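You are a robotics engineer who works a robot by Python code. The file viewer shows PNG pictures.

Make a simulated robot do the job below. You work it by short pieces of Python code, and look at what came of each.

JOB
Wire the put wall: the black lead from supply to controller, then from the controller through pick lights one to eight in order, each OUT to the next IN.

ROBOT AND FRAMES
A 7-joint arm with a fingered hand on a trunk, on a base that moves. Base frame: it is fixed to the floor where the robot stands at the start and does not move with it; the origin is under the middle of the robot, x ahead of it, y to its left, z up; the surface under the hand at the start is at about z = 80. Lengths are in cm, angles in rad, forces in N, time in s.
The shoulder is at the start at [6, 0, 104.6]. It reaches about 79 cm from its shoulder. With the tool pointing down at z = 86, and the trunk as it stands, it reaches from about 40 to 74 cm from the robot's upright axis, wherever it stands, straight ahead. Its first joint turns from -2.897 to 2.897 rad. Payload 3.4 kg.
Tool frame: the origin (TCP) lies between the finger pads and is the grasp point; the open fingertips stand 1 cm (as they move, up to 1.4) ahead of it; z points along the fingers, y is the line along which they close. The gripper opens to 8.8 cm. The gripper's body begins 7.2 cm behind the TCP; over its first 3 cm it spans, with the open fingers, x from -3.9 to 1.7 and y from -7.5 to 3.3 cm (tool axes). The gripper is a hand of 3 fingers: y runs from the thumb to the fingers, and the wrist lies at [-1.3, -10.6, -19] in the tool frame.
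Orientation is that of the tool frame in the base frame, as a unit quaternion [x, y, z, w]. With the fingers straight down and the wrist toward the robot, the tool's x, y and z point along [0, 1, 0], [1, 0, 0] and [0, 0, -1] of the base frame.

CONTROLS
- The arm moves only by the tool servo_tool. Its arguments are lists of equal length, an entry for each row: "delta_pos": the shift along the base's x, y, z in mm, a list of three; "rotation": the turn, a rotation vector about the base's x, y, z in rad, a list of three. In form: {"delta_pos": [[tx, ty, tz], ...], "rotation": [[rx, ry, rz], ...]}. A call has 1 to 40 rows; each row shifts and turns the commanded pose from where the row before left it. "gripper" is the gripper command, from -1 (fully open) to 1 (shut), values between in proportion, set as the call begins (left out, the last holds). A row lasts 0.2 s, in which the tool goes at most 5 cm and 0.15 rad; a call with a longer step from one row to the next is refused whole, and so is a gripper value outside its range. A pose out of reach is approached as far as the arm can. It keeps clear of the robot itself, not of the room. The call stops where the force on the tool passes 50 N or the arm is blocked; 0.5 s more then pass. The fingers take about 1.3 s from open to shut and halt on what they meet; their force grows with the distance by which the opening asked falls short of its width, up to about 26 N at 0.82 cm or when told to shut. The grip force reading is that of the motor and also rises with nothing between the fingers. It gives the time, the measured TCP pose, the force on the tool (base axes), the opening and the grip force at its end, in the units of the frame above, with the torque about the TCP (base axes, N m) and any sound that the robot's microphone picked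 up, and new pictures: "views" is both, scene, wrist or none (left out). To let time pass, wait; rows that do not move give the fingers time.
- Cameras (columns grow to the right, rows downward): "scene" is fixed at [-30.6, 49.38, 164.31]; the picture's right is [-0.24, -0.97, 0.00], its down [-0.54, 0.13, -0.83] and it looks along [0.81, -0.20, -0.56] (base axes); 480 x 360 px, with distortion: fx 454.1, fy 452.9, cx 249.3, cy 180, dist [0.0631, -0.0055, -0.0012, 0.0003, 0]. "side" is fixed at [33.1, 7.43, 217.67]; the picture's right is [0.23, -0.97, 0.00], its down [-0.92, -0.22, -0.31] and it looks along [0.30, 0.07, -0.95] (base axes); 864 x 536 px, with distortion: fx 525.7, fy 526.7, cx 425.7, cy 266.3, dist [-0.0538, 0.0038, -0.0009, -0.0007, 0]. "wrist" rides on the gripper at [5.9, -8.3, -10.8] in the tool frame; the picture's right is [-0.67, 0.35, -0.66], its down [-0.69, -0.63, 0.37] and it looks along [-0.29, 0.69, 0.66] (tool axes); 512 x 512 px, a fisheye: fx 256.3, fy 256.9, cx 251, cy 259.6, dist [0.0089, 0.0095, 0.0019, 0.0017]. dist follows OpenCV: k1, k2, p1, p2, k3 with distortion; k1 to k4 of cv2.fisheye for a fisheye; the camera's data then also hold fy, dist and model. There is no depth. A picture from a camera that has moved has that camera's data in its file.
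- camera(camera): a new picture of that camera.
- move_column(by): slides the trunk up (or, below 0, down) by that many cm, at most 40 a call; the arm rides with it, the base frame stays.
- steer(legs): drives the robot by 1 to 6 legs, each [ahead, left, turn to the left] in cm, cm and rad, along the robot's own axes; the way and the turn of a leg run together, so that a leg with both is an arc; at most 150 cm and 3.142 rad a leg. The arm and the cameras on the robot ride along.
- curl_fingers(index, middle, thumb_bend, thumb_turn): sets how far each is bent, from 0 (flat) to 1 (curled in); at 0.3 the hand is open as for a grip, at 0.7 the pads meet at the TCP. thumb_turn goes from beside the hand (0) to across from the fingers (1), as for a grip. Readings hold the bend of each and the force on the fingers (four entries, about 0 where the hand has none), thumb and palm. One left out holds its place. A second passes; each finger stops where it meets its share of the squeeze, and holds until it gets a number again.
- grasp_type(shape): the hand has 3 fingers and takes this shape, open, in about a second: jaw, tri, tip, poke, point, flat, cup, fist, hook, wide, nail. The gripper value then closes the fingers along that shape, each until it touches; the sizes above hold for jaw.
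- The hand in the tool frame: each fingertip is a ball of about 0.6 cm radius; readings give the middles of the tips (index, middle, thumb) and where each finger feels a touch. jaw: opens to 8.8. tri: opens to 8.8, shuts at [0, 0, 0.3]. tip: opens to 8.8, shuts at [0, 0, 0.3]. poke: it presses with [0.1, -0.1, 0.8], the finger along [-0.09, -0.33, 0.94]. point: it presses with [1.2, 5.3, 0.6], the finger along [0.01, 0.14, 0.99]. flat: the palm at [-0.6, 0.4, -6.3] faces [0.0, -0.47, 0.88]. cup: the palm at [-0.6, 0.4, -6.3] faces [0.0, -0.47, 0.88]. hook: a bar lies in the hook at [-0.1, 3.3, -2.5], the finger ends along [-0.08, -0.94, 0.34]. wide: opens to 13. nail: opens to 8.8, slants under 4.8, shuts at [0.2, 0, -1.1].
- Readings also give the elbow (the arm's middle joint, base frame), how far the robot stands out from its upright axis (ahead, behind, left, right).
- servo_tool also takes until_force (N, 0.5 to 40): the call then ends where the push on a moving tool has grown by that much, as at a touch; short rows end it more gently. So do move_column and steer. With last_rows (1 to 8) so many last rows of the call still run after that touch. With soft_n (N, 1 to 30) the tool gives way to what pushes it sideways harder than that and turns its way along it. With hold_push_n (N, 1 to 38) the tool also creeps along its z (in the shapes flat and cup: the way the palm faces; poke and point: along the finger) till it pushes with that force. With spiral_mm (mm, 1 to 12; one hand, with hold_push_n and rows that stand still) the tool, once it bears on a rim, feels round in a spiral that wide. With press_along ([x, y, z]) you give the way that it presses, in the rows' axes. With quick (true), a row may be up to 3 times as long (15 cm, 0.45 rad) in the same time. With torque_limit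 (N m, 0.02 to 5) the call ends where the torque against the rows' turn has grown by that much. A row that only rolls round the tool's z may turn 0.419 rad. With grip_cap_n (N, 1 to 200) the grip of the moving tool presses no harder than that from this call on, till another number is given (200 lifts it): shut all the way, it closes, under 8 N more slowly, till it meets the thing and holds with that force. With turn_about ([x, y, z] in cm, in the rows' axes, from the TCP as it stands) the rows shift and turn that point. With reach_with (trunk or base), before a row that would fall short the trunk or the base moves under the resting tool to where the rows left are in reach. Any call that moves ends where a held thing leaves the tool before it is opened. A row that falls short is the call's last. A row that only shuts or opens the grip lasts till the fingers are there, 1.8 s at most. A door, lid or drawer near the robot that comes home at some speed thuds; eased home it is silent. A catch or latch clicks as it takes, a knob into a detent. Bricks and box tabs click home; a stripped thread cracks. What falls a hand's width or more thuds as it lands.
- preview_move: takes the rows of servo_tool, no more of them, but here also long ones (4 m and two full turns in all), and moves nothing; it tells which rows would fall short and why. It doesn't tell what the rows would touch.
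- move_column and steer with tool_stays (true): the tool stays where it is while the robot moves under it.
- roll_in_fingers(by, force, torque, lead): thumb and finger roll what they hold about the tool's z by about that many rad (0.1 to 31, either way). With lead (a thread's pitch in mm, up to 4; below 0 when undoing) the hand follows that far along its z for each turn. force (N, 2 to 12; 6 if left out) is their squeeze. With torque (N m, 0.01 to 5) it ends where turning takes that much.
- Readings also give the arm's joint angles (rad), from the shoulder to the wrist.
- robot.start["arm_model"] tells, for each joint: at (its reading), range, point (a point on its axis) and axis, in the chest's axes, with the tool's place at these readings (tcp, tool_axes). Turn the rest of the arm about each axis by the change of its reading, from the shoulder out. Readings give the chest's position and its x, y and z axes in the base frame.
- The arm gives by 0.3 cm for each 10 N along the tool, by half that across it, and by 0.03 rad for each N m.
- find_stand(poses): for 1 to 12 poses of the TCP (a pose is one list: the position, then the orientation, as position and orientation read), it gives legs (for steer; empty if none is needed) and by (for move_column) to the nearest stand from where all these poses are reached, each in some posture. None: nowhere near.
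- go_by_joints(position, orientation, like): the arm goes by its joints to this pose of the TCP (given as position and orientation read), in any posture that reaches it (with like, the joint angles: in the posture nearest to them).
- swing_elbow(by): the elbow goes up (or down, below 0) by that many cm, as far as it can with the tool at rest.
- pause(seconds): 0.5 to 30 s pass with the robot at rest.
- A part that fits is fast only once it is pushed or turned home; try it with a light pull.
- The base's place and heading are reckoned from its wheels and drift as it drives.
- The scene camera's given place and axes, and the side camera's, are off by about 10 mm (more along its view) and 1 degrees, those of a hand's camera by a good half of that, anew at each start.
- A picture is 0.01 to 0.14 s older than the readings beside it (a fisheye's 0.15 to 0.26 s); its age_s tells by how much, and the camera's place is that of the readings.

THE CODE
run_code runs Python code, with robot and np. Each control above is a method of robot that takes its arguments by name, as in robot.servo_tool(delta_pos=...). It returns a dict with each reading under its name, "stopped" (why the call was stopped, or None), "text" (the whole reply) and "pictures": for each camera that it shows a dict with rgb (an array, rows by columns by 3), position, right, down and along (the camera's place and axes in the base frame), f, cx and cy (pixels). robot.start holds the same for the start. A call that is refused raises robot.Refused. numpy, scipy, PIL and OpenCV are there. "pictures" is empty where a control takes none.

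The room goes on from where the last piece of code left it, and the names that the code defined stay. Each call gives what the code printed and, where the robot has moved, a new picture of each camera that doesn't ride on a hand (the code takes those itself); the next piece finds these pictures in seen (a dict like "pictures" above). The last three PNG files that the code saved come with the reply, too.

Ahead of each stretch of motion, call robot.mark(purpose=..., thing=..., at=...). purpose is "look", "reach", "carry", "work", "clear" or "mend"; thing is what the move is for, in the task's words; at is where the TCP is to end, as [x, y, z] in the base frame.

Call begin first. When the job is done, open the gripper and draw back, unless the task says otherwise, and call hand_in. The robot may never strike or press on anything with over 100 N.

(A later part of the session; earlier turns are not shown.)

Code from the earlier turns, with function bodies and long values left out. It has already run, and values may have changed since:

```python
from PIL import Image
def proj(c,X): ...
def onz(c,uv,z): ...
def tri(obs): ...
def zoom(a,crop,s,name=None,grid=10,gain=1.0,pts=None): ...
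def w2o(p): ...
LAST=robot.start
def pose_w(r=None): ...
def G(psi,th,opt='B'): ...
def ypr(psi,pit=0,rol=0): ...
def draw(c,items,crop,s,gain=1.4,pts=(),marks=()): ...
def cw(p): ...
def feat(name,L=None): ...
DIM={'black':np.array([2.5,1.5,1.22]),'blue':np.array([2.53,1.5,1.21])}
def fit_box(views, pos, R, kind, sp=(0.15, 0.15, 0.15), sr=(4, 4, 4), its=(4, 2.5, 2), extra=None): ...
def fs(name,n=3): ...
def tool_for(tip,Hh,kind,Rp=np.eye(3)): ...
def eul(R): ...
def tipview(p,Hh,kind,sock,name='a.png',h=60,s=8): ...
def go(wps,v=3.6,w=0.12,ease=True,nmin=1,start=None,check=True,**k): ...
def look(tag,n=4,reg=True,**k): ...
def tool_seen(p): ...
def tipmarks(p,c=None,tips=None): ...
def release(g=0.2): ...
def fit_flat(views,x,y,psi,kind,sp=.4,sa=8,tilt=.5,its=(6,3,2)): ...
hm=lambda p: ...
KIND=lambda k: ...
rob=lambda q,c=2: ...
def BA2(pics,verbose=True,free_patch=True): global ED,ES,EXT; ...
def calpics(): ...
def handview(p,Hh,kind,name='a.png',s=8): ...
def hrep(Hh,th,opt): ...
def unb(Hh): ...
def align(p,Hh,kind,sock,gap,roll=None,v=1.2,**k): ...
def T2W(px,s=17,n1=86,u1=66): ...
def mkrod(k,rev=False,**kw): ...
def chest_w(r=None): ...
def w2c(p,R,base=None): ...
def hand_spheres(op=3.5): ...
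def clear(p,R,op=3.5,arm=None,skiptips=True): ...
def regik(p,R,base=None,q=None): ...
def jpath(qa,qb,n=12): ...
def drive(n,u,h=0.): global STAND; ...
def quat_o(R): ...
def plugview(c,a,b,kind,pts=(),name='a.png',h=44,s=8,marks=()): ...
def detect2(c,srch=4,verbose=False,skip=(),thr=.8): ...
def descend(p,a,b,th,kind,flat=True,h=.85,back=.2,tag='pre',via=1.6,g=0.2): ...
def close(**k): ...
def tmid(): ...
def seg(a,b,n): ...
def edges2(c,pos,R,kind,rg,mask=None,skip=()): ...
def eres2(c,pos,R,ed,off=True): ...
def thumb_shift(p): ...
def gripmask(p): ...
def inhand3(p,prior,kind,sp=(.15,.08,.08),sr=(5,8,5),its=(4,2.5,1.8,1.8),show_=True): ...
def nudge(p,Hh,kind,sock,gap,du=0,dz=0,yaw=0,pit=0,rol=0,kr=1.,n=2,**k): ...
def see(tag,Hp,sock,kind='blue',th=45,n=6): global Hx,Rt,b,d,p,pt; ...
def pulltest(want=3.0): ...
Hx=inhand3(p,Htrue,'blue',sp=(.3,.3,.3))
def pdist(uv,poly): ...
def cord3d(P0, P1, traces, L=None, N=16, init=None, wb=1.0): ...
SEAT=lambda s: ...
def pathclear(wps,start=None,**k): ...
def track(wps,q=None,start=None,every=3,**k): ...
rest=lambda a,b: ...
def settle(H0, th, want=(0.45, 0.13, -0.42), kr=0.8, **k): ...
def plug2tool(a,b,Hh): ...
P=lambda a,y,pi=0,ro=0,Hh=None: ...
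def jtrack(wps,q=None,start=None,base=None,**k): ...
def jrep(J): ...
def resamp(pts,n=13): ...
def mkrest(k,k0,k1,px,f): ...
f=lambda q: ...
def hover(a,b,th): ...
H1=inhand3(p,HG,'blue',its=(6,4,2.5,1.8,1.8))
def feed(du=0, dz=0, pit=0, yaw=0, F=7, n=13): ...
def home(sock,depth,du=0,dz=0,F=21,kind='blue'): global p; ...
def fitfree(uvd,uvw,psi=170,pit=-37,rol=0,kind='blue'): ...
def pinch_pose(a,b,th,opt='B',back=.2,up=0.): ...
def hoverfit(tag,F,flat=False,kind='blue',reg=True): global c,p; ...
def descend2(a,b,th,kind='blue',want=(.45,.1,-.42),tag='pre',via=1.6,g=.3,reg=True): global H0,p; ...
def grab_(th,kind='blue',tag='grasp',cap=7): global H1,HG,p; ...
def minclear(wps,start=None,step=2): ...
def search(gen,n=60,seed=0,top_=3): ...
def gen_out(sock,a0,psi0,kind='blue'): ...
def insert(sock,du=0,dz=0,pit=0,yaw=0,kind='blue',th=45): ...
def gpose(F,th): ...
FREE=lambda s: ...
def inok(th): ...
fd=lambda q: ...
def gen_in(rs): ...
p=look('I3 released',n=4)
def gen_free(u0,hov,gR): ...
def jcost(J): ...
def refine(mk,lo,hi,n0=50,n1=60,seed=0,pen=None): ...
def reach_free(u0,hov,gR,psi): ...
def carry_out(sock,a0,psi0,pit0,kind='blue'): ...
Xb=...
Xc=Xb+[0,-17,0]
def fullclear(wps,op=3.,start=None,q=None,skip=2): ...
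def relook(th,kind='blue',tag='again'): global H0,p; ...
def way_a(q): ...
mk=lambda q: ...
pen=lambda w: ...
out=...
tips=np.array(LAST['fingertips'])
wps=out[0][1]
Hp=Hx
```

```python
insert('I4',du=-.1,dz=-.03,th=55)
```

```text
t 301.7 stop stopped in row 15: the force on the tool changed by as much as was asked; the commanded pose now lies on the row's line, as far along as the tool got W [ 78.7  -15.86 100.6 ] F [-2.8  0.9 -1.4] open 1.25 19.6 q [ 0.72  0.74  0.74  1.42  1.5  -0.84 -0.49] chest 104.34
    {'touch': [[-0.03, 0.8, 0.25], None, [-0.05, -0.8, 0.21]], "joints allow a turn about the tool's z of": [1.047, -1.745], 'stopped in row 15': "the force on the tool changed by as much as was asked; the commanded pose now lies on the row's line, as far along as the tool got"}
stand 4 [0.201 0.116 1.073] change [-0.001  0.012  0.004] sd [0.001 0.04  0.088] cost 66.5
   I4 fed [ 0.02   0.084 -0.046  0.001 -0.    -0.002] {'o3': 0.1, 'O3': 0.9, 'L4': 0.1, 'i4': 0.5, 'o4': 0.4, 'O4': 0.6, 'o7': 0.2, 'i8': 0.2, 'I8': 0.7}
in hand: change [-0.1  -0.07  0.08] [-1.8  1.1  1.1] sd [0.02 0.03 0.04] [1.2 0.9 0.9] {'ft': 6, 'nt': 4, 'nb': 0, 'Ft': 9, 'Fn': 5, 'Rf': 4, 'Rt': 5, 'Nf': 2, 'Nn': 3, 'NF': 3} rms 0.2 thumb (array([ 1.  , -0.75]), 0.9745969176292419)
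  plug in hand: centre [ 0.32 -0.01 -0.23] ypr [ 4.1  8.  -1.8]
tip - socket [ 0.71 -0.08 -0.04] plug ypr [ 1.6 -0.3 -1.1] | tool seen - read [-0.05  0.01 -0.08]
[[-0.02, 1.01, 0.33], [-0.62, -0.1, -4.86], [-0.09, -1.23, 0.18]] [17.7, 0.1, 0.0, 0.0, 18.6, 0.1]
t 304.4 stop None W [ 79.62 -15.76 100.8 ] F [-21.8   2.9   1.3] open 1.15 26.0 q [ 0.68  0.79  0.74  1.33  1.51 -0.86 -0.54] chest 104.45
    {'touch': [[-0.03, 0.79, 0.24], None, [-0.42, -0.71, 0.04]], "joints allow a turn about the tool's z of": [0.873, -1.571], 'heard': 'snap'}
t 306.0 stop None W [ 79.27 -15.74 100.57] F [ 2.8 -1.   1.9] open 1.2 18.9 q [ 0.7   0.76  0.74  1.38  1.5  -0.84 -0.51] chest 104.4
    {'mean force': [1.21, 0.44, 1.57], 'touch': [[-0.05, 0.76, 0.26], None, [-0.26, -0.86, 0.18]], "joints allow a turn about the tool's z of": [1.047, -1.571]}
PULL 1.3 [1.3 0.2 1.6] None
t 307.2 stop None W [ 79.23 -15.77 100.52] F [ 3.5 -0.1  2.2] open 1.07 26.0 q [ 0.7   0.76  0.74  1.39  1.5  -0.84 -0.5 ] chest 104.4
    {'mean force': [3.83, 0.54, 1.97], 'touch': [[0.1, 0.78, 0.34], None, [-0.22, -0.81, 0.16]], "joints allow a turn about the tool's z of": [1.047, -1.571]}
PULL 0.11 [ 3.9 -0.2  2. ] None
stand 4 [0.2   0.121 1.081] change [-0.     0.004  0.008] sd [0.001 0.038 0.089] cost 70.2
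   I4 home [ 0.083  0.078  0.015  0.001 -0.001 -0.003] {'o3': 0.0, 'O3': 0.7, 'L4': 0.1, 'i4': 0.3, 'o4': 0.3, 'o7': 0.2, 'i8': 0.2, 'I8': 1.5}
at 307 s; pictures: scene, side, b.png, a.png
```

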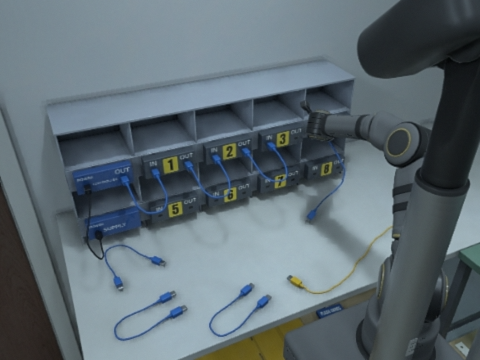

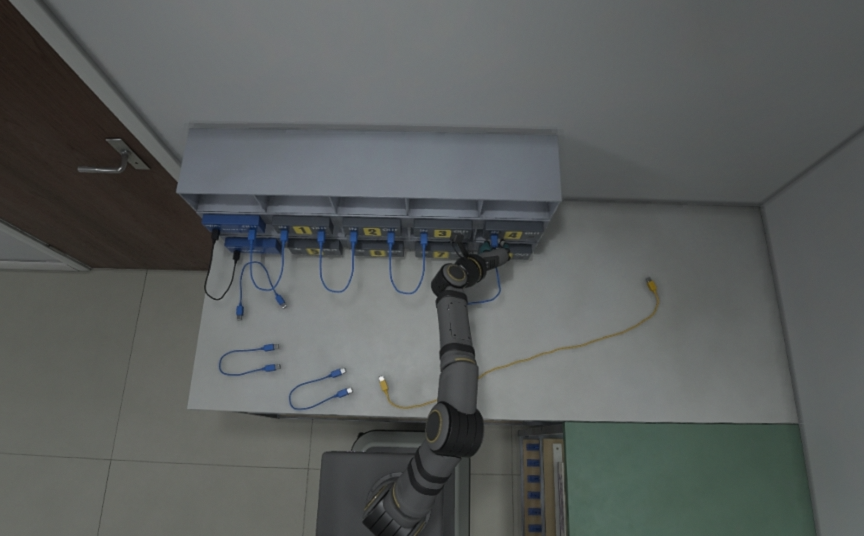

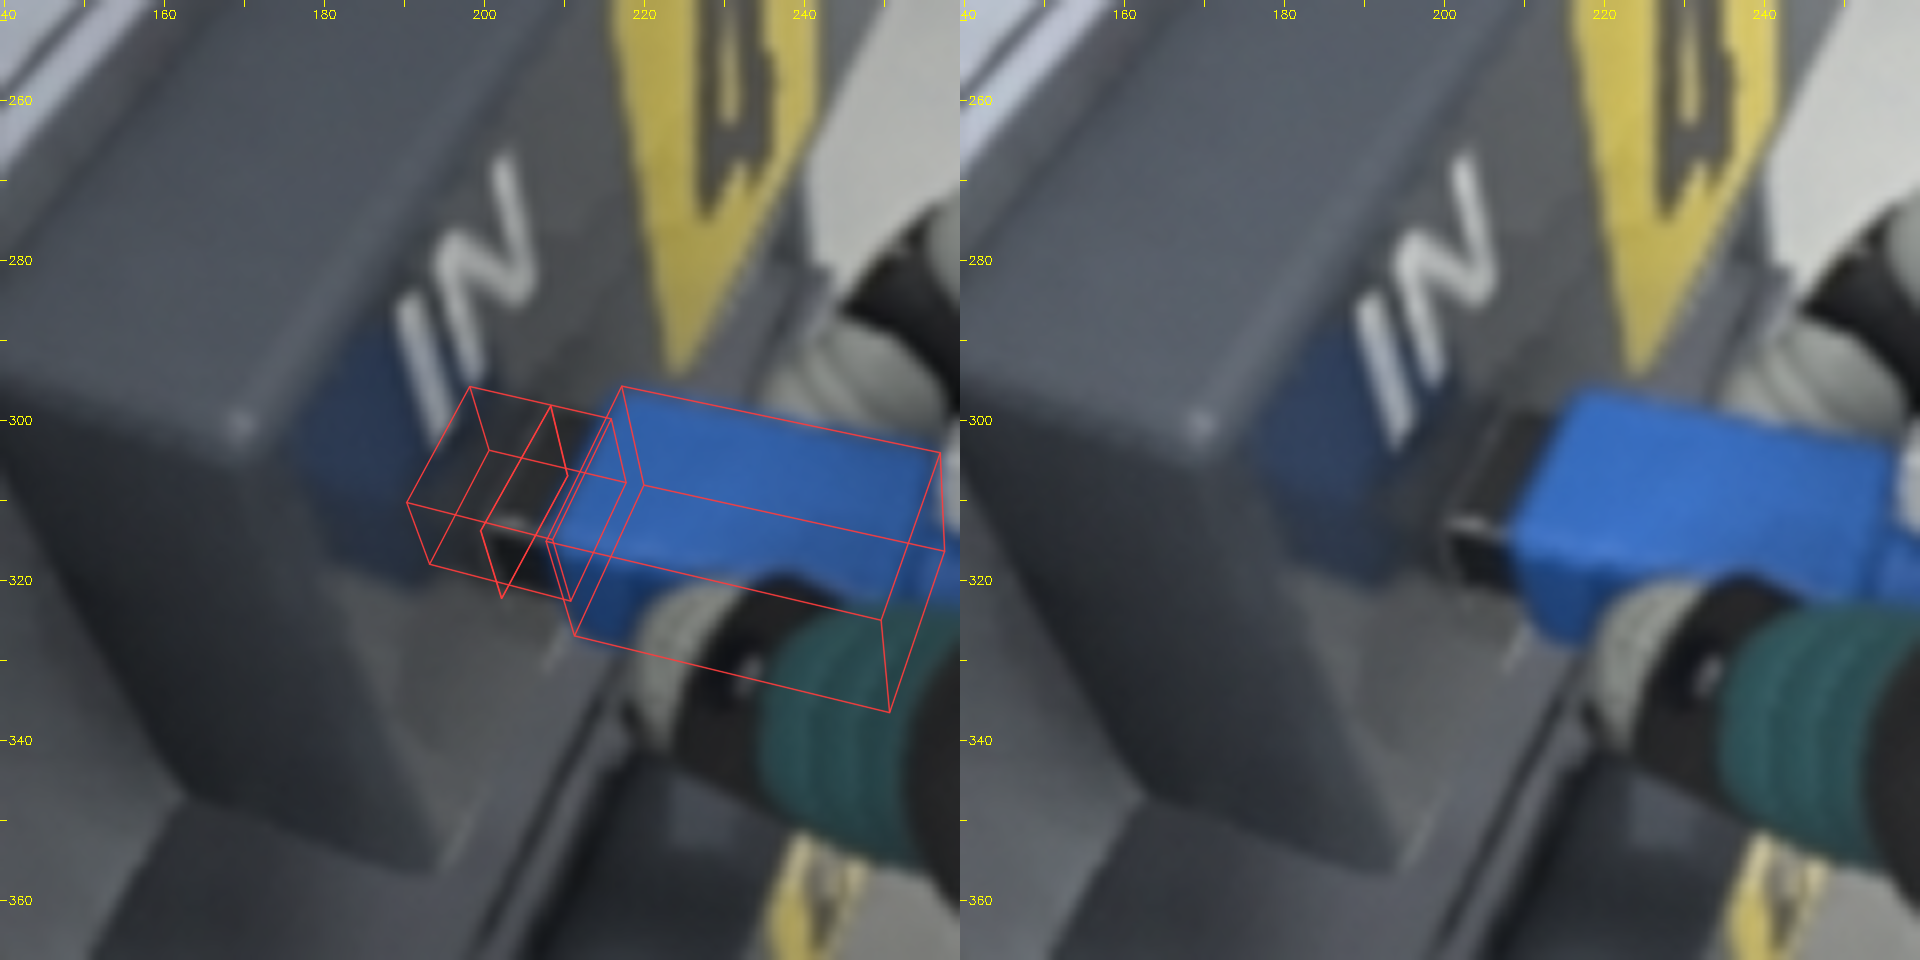

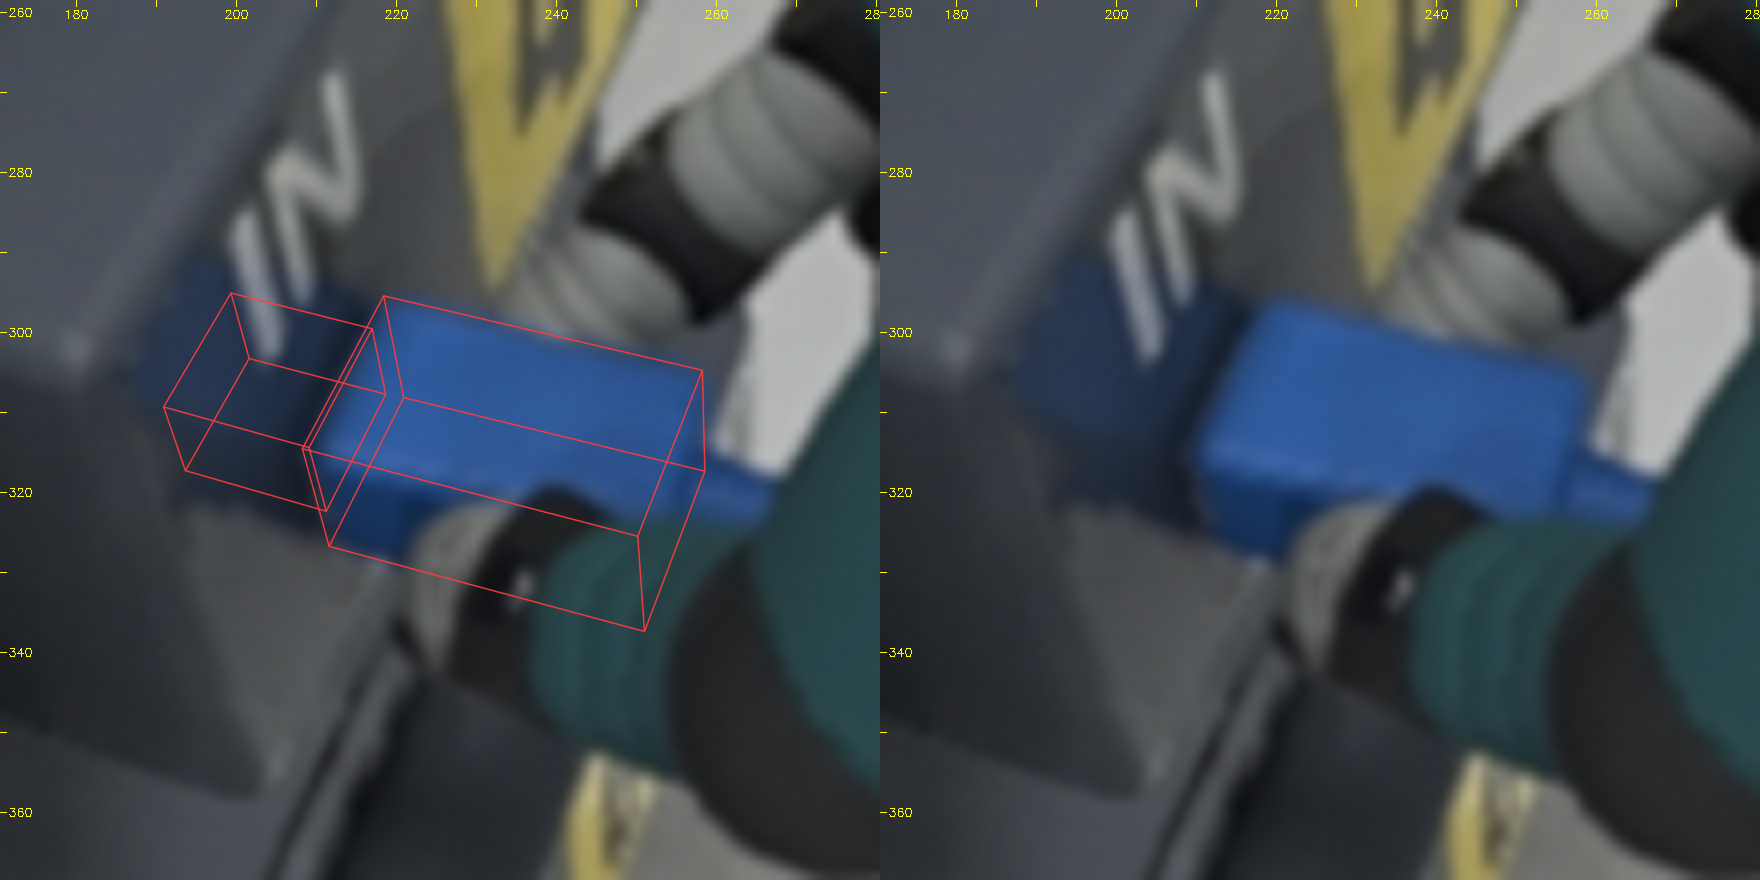

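```python
robot.mark(purpose='clear',thing='fourth blue lead plug in pick light 4 IN',at=w2o(pose_w()[0]).tolist())
release(0.2)
cd=fs('side',6); cs=fs('scene',6)
p=look('I4 released',n=4); c=cw(p)
X=onz(cs,np.array([[311.5,215.5]]),81.8)[0]; print(X,proj(c,X),proj(cd,X))
i1=zoom(cd['flt'],(440,240,520,350),8,gain=1.6); i2=zoom(p['flt'],(280,292,456,512),4,gain=1.2,grid=10); i3=zoom(cs['flt'],(290,130,360,240),8,gain=1.3)
Image.fromarray(np.hstack([i1,i2,i3])).save('a.png')
```

```text
t 309.4 stop None W [ 79.23 -15.72 100.58] F [-0.4  1.2 -1. ] open 3.34 0.1 q [ 0.7   0.76  0.74  1.38  1.5  -0.84 -0.51] chest 104.4
    {'mean force': [0.66, -0.12, 0.17], "joints allow a turn about the tool's z of": [1.047, -1.571]}
stand 4 [0.202 0.06  0.926] change [ 0.002 -0.06  -0.156] sd [0.001 0.036 0.096] cost 53.5
   I4 released [ 0.036  0.023  0.052  0.001 -0.    -0.001] {'o3': 0.1, 'O3': 0.4, 'L4': 0.2, 'i4': 0.5, 'o4': 0.3, 'O4': 0.5, 'o7': 0.2, 'i8': 0.2}
[65.982 -5.853 81.8  ] [[343.342 513.989]] [[449.294 311.802]]
at 309 s; pictures: scene, side, a.png
```

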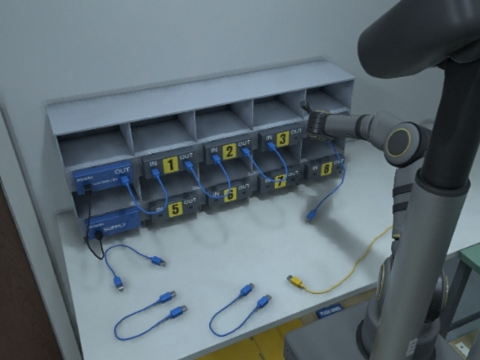

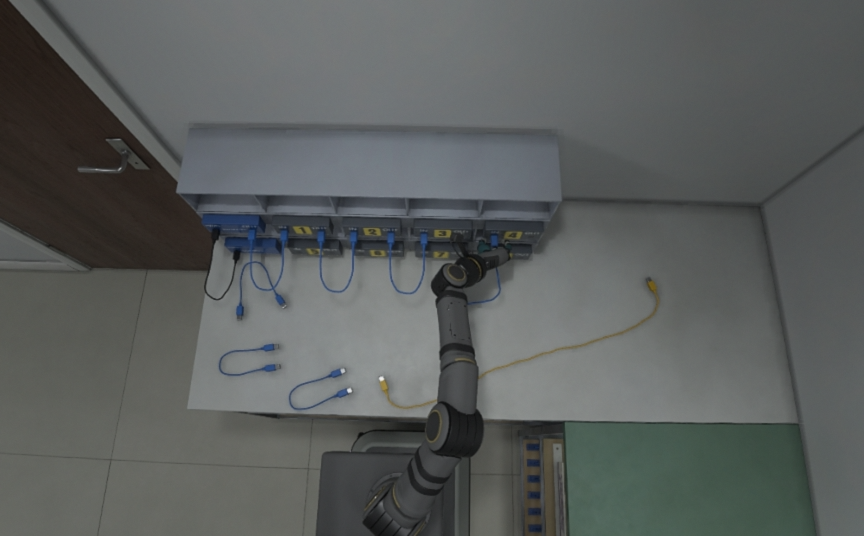

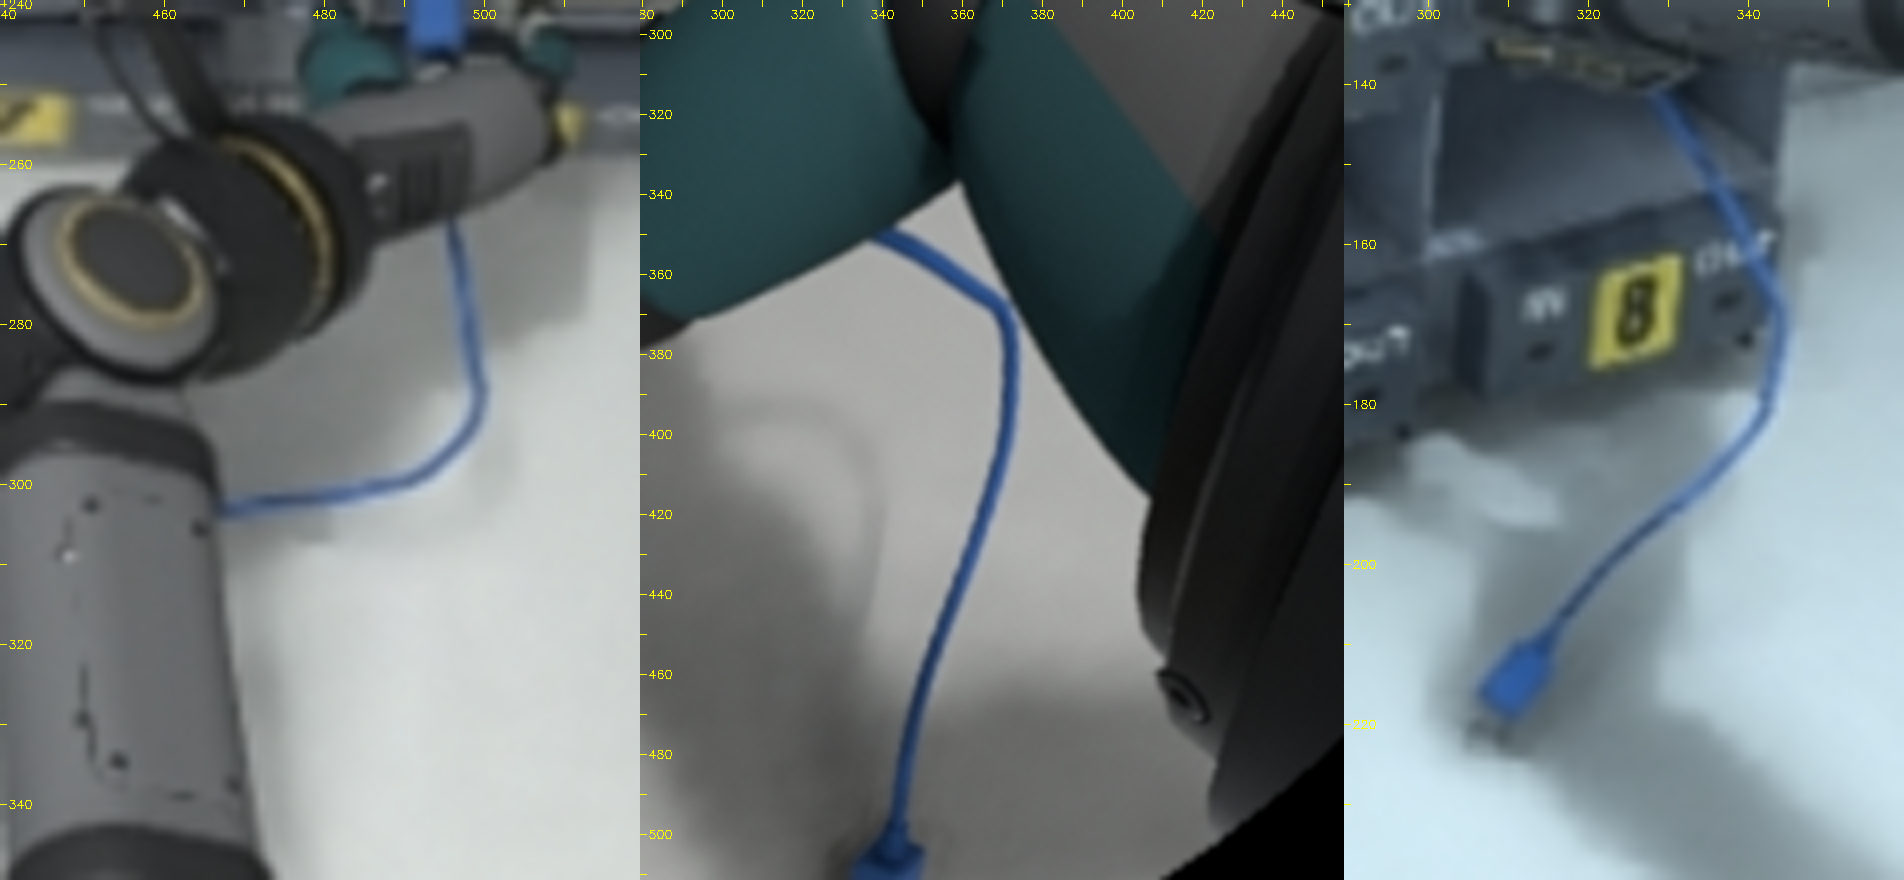

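```python
X,e=tri([(c,(341.5,511)),(cs,(311,215))]); print(X,e)
a,b,eds,x,sd,rms=fit_box([(cs,None)],np.array([66.1,-5.8,81.8]),ypr(*np.radians([115,-40,0])),'blue',sp=(.4,.4,.4),sr=(3,5,8),its=(2.5,1.5,1.2),extra=rest)
print(a.round(2),eul(b).round(1),sd.round(2),round(rms,2))
Image.fromarray(np.vstack([plugview(cs,a,b,'blue',eds[0][1],None,h=16,s=12),draw(c,[(a,b,DIM['blue'])],(310,480,374,512),12)])).save('a.png')
FA=(a,b)
Xa=cord3d(SEAT('I4'),FA,[(cd,[(496,268),(498,280),(499,290),(492,299),(480,302),(468,304)]),(cs,[(329,141),(337,155),(344,169),(342,181),(332,192),(322,201)]),(c,[(340,350),(368,367),(372,385),(366,420),(352,460),(345,490)])],L=28)
SOFT={'b':Xb,'c':Xc,'a':Xa}; print(Xa[::8].round(1))
gp,gR,hov=hover(*FA,45); p0,R0=pose_w(); print(clear(gp,gR),clear(hov,gR))
mk=lambda q:[(p0+[-2.5,0.3,2.6],None),([q[0],q[1],q[2]],G(q[3],q[4])),([q[5],q[6],q[7]],G(q[8],q[9])),(hov,gR)]
pen=lambda w:sum(max(0,1.6-v[0][0]) for k,v in fullclear(w,op=3.8).items())
out=refine(mk,[68,-13,100,10,25,62,-9,91,55,0],[73,-8,104,50,50,68,-4,97,95,40],n0=25,n1=35,pen=pen); print(fullclear(out[0][1],op=3.8))
```

```text
[66.293 -6.037 81.704] [1.2448734220299174, 0.4454061428862752]
[66.34 -5.88 81.91] [107.4 -38.3  -6.1] [0.06 0.1  0.22 2.75 3.75 3.12] 0.38
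cord fit [np.float64(0.4), np.float64(0.7), np.float64(0.8)]
[[ 78.1 -15.7 100.3]
 [ 74.8 -15.9  99.6]
 [ 72.1 -16.6  97.4]
 [ 69.9 -17.4  94.8]
 [ 68.3 -17.2  91.7]
 [ 67.5 -15.4  88.8]
 [ 67.4 -12.6  86.6]
 [ 67.3  -9.6  84.8]
 [ 66.6  -6.9  82.7]]
{'hard': (2.1, 11, 't'), 'a': (0.8, 6)} {'hard': (7.5, 11, 't')}
4.63 [ 69. -10. 102.  18.  48.  64.  -6.  92.  84.  10.]
n 21 len 3.44 vmax 0.22 lim 0.47 err 0.01 q [ 1.19  0.68  0.81  1.86  0.41  0.43 -1.27] elbow z min 18.0
    {'hard': 3.1}
4.7 [ 68. -11. 103.  34.  48.  65.  -5.  95.  79.  22.]
n 21 len 3.43 vmax 0.23 lim 0.54 err 0.01 q [ 1.22  0.7   0.86  1.86  0.33  0.42 -1.21] elbow z min 18.0
    {'hard': 3.1}
{'hard': ((3.1, 11, '4'), 2)}
at 309 s; pictures: a.png
```

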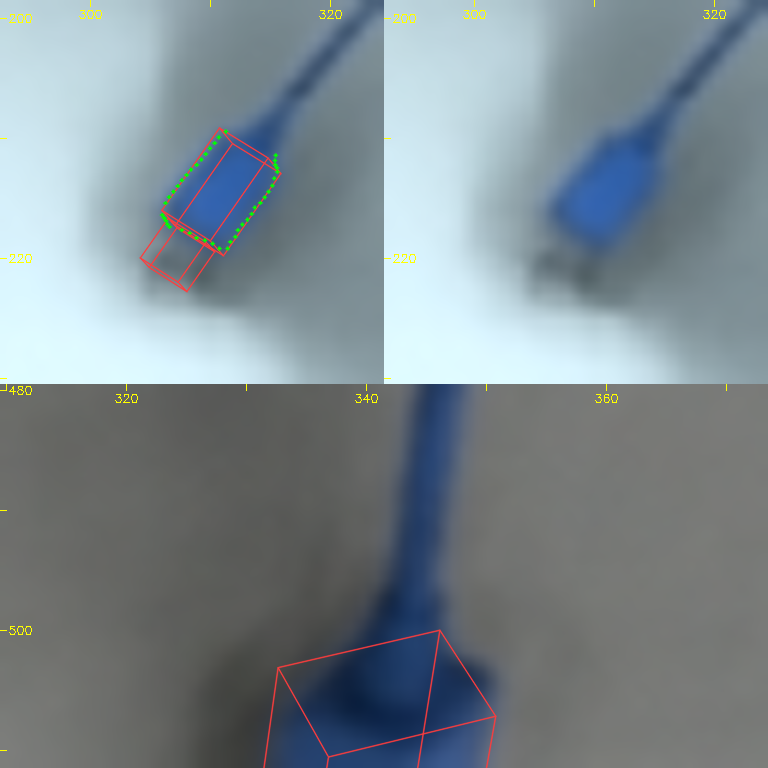

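```python
FA=(np.array([66.25,-5.9,81.8]),ypr(*np.radians([111,-37,0]))); gp,gR,hov=hover(*FA,45)
w=mk(out[0][2]); jrep(jtrack(w))
robot.mark(purpose='reach',thing='free plug of the blue lead from pick light 4 IN',at=w2o(gp).tolist())
go(w,gripper=0.1)
a,b=hoverfit('hover a2',FA)
a,b=hoverfit('hover a2 b',(a,b))
```

```text
n 21 len 3.28 vmax 0.22 lim 0.46 err 0.01 q [ 1.06  0.66  0.7   1.78  0.34  0.52 -1.12] elbow z min 18.0
t 314.9 stop None W [63.27 -6.59 87.87] F [-0.2  0.2  0. ] open 3.76 0.0 q [ 1.07  0.65  0.72  1.79  0.34  0.51 -1.12] chest 104.4
    {"joints allow a turn about the tool's z of": [3.142, -1.745]}
   err [-0.34 -0.04 -0.07] [-0.04 -0.29 -0.25]
stand 4 [0.203 0.078 0.867] change [ 0.001  0.017 -0.059] sd [0.001 0.035 0.098] cost 46.9
   hover a2 [-0.132 -0.055 -0.029  0.001 -0.001  0.001] {'o2': 0.2, 'L3': 0.1, 'i3': 0.2, 'o3': 0.2, 'O3': 0.3, 'L5': 0.1, 'i5': 0.3, 'o5': 0.2, 'I5': 0.4, 'O5': 0.2, 'L6': 0.0, 'i6': 0.2, 'o6': 0.2, 'I6': 0.2, 'O6': 0.2, 'i7': 0.4, 'I7': 0.3, 'pS': 0.5}
[66.46 -5.98 81.92] [108.7 -34.6 -22.2] [ -0.19  -0.17   0.01 -20.82  -2.    -2.33] [0.04 0.06 0.09 1.31 2.5  1.17] 0.79 44
stand 4 [0.202 0.119 0.922] change [-0.001  0.041  0.055] sd [0.001 0.036 0.092] cost 48.9
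   hover a2 b [-0.087 -0.049 -0.032  0.001 -0.001  0.001] {'o2': 0.3, 'L3': 0.2, 'i3': 0.2, 'o3': 0.1, 'O3': 0.4, 'L5': 0.1, 'i5': 0.3, 'o5': 0.1, 'I5': 0.4, 'O5': 0.1, 'L6': 0.0, 'i6': 0.2, 'o6': 0.3, 'I6': 0.2, 'O6': 0.2, 'i7': 0.4, 'I7': 0.3, 'pS': 0.5}
[66.43 -5.98 81.98] [108.6 -35.1 -24.2] [-0.02  0.01  0.06 -1.98  0.5   0.14] [0.04 0.02 0.11 1.22 2.69 0.84] 0.47 44
at 315 s; pictures: scene, side, a.png
```

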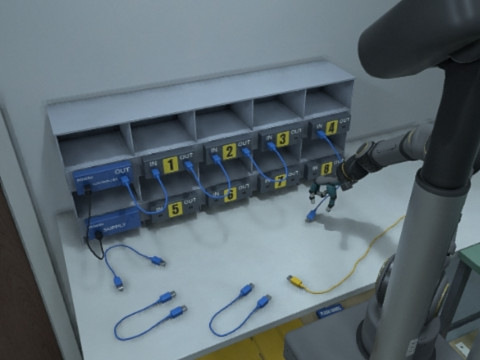

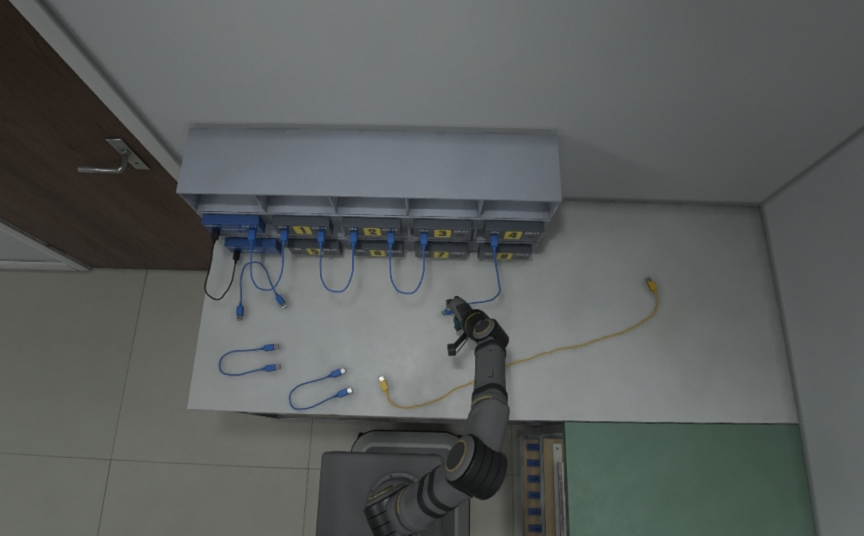

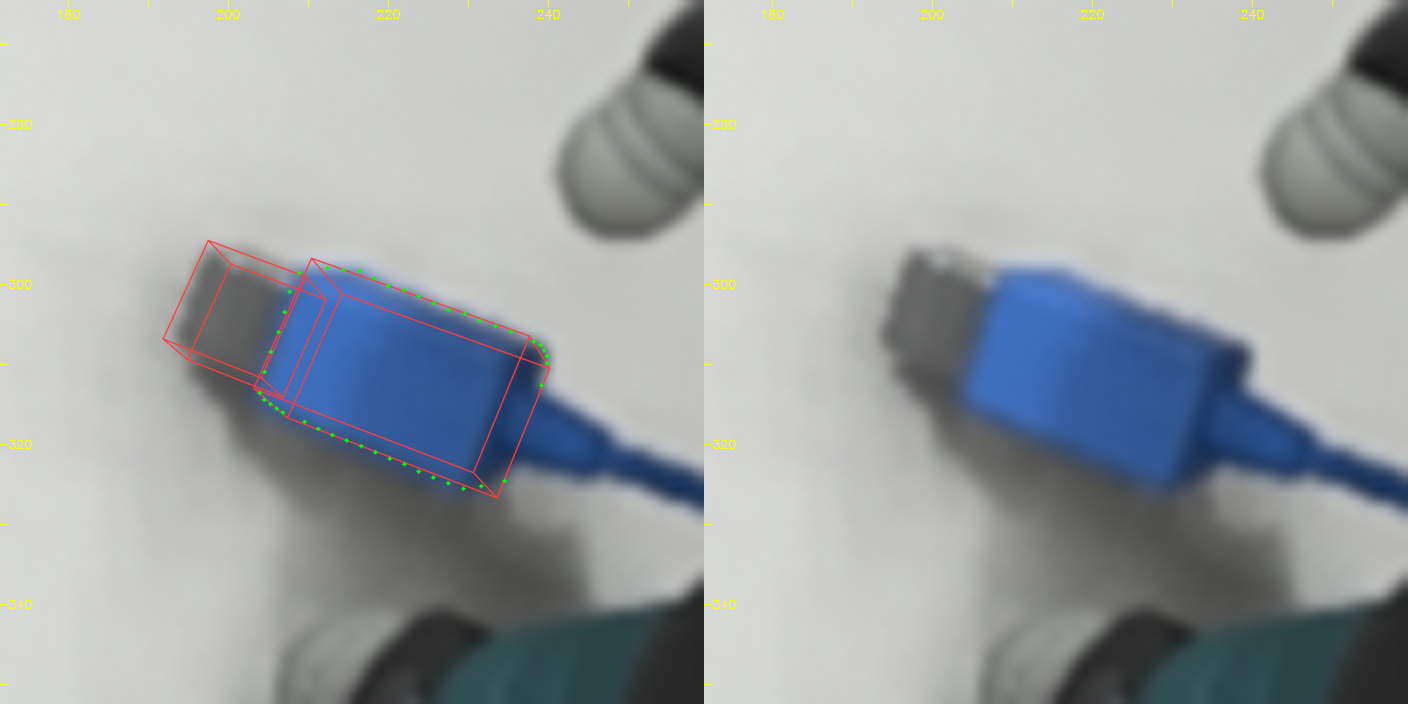

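```python
cs=fs('scene',6); res=[]
for r0 in (-25,-40,-50,-60):
    a2,b2,eds,x,sd,rms=fit_box([(c,hm(p)),(cs,None)],a,ypr(*np.radians([109,-35,r0])),'blue',sp=(.25,.25,.25),sr=(5,6,6),its=(3,2,1.5,1.2),extra=rest)
    print(r0,a2.round(2),eul(b2).round(1),sd.round(2),round(rms,2)); res.append((rms,a2,b2,eds))
rms,a2,b2,eds=min(res[1:],key=lambda t:t[0])
plugview(c,a2,b2,'blue',eds[0][1],'a.png'); plugview(cs,a2,b2,'blue',eds[1][1],'b.png',h=16,s=14);
```

```text
-25 [66.46 -5.98 81.93] [108.7 -35.1 -23.6] [0.03 0.01 0.08 1.14 2.55 0.77] 0.45
-40 [66.48 -5.95 81.94] [106.  -35.2 -44.3] [0.03 0.01 0.08 1.11 2.74 0.72] 0.43
-50 [66.48 -5.96 81.93] [105.9 -35.2 -45.2] [0.03 0.02 0.07 1.14 2.69 0.83] 0.45
-60 [66.49 -5.96 81.92] [105.7 -35.3 -46.1] [0.03 0.04 0.07 1.16 2.62 0.99] 0.54
at 315 s; pictures: a.png, b.png
```

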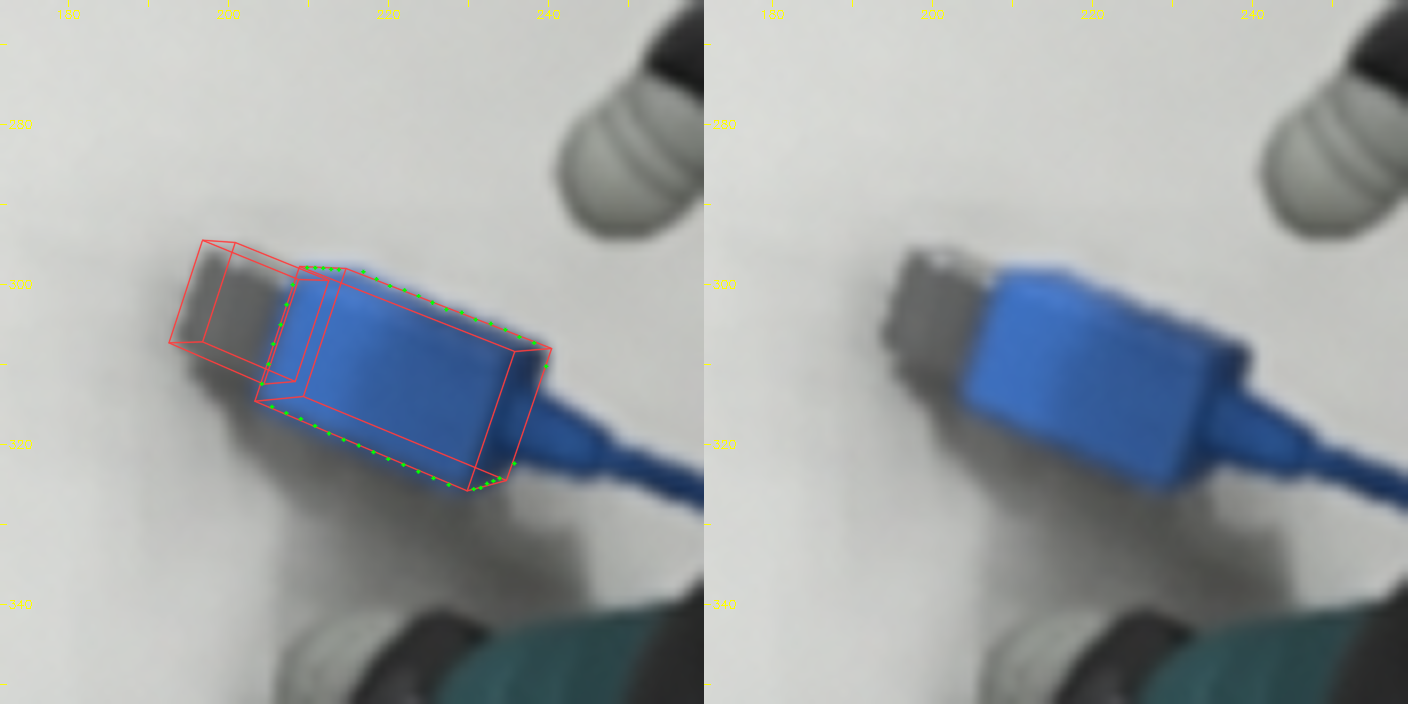

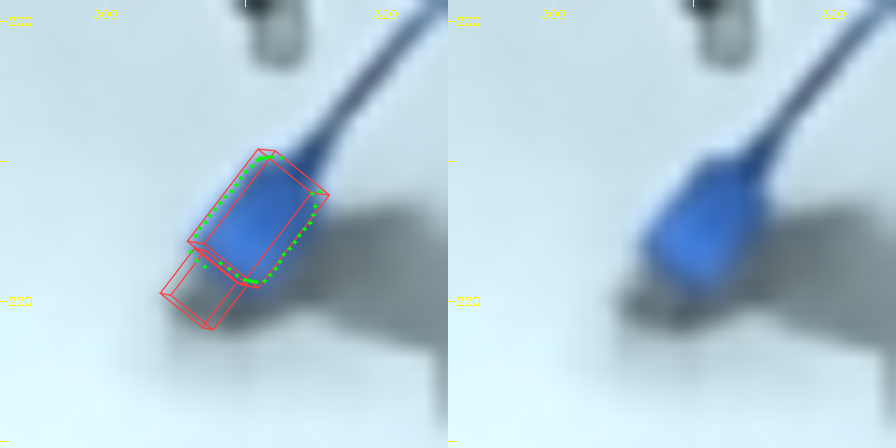

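```python
import inspect
from PIL import Image
s1=robot.camera(camera='side')['pictures']['side']; s2=robot.camera(camera='scene')['pictures']['scene']
Image.fromarray(s1['rgb']).resize((1296,804)).save('a.png'); Image.fromarray(s2['rgb']).resize((960,720)).save('b.png'); Image.fromarray(p['rgb']).resize((1024,1024)).save('c.png')
```

```text
at 315 s; pictures: a.png, b.png, c.png
```

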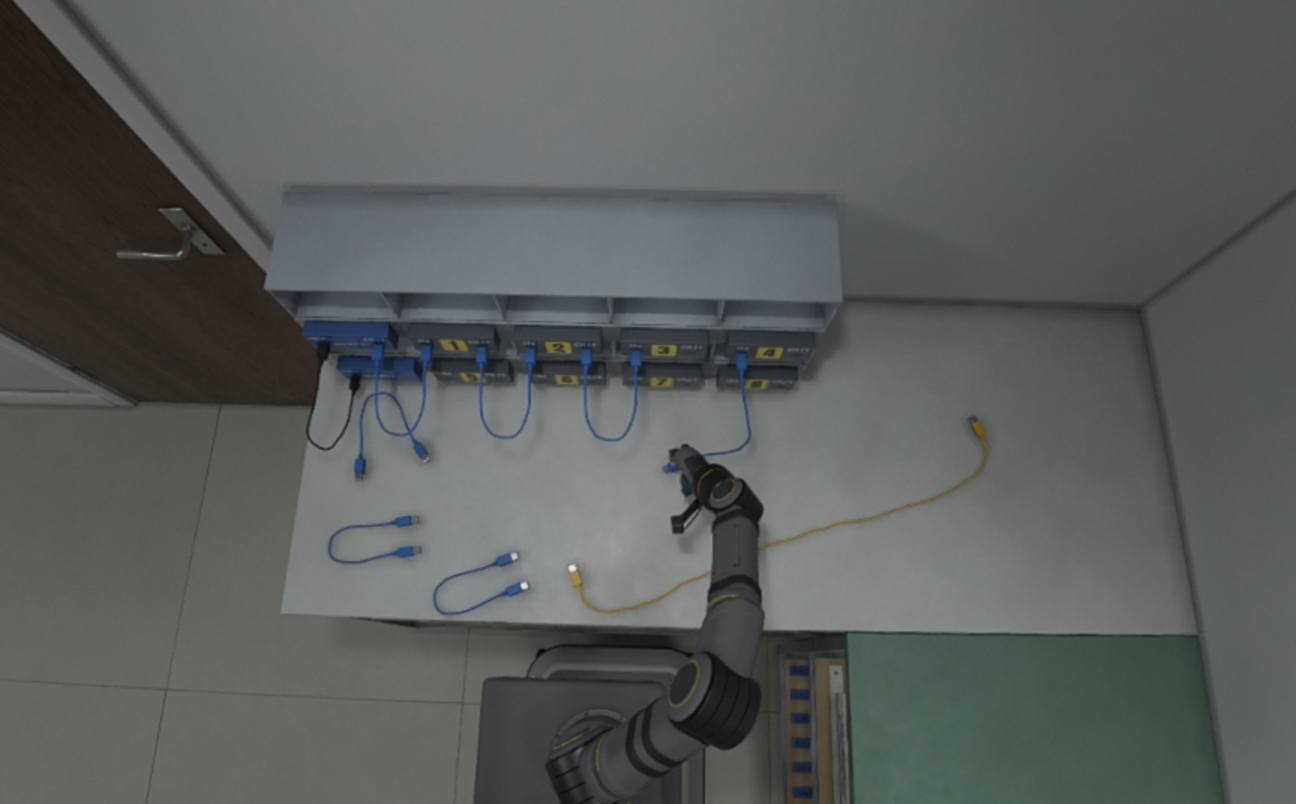

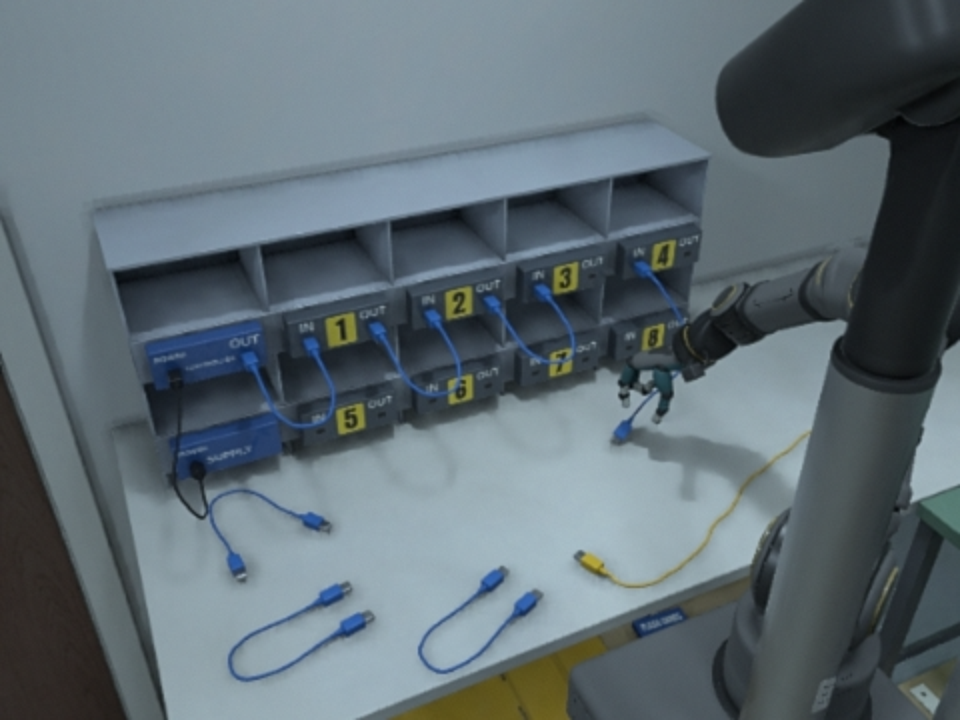

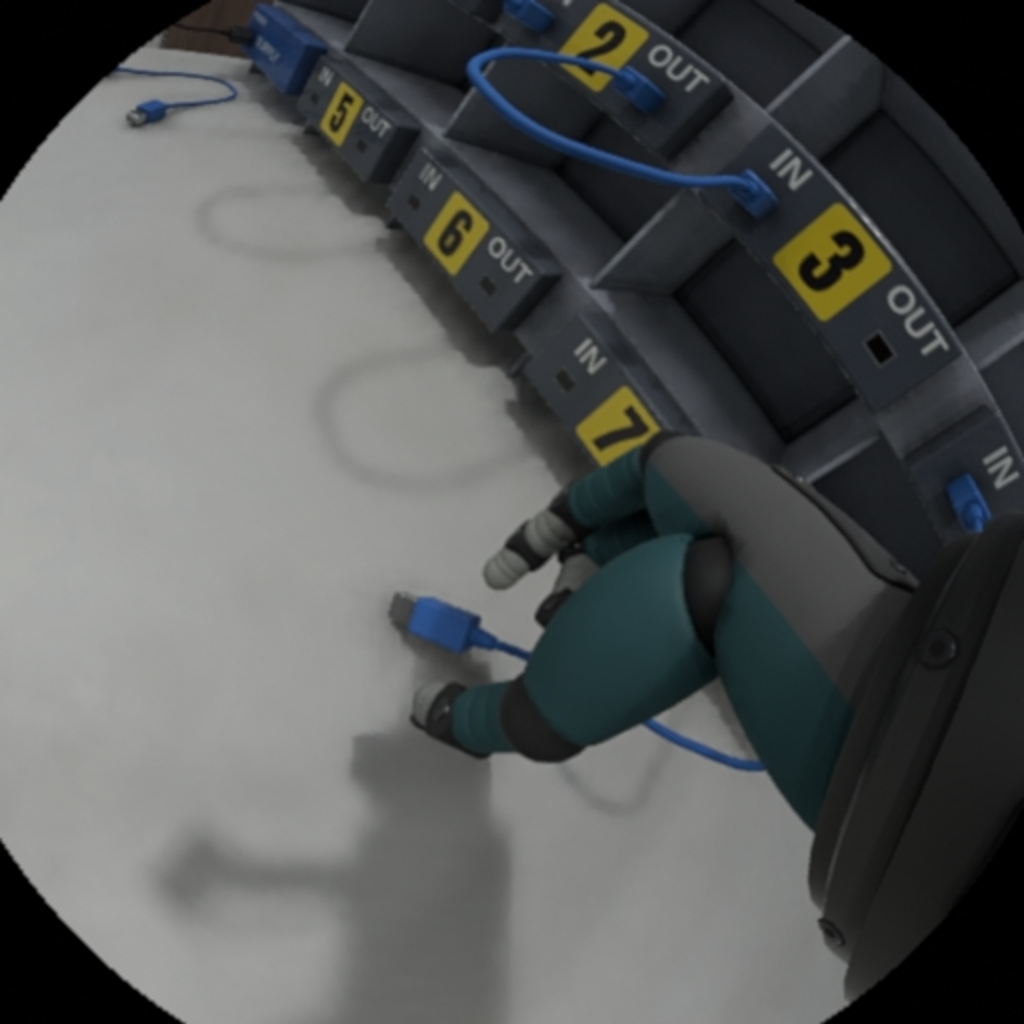

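```python
print(DIM, a2.round(2), eul(b2).round(1))
im1=plugview(c,a2,b2,'blue',(),'a.png',h=36,s=10)
for th in (35,45,55):
    gp,gR=gpose((a2,b2),th)
    print(th,gp.round(2),'x',gR[:,0].round(2),'y',gR[:,1].round(2),'z',gR[:,2].round(2),'wrist',(gp+gR@[-1.3,-10.6,-19]).round(1),'cam',(gp+gR@[5.9,-8.3,-10.8]).round(1),clear(gp,gR))
pt,Rt=pose_w(); print(pt.round(2),Rt.round(2),LAST['fingertips'])
```

```text
{'black': array([2.5 , 1.5 , 1.22]), 'blue': array([2.485, 1.493, 1.236]), 'yellow': array([2.485, 1.493, 1.236])} [66.48 -5.95 81.94] [106.  -35.2 -44.3]
35 [66.31 -6.16 82.5 ] x [-0.64  0.76 -0.14] y [0.58 0.58 0.57] z [ 0.51  0.28 -0.81] wrist [ 51.3 -18.7  92. ] cam [52.2 -9.6 85.7] {'hard': (1.1, 11, 't'), 'a': (1.1, 6)}
45 [66.31 -6.16 82.5 ] x [-0.72  0.7   0.01] y [0.58 0.58 0.57] z [ 0.4   0.41 -0.82] wrist [ 53.6 -21.1  92. ] cam [ 53.  -11.3  86.7] {'hard': (1.1, 11, 't'), 'a': (0.8, 6)}
55 [66.31 -6.16 82.5 ] x [-0.77  0.62  0.15] y [0.58 0.58 0.57] z [ 0.27  0.53 -0.81] wrist [ 56.2 -23.2  91.6] cam [ 54.1 -13.1  87.4] {'hard': (1.1, 11, 't'), 'a': (0.4, 6)}
[63.21 -6.57 87.87] [[-0.35  0.94 -0.04]
 [ 0.93  0.35  0.13]
 [ 0.14  0.   -0.99]] [[0.0, 2.48, 0.43], [-0.93, -0.26, -3.97], [-0.12, -2.57, 0.24]]
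at 315 s; pictures: a.png
```

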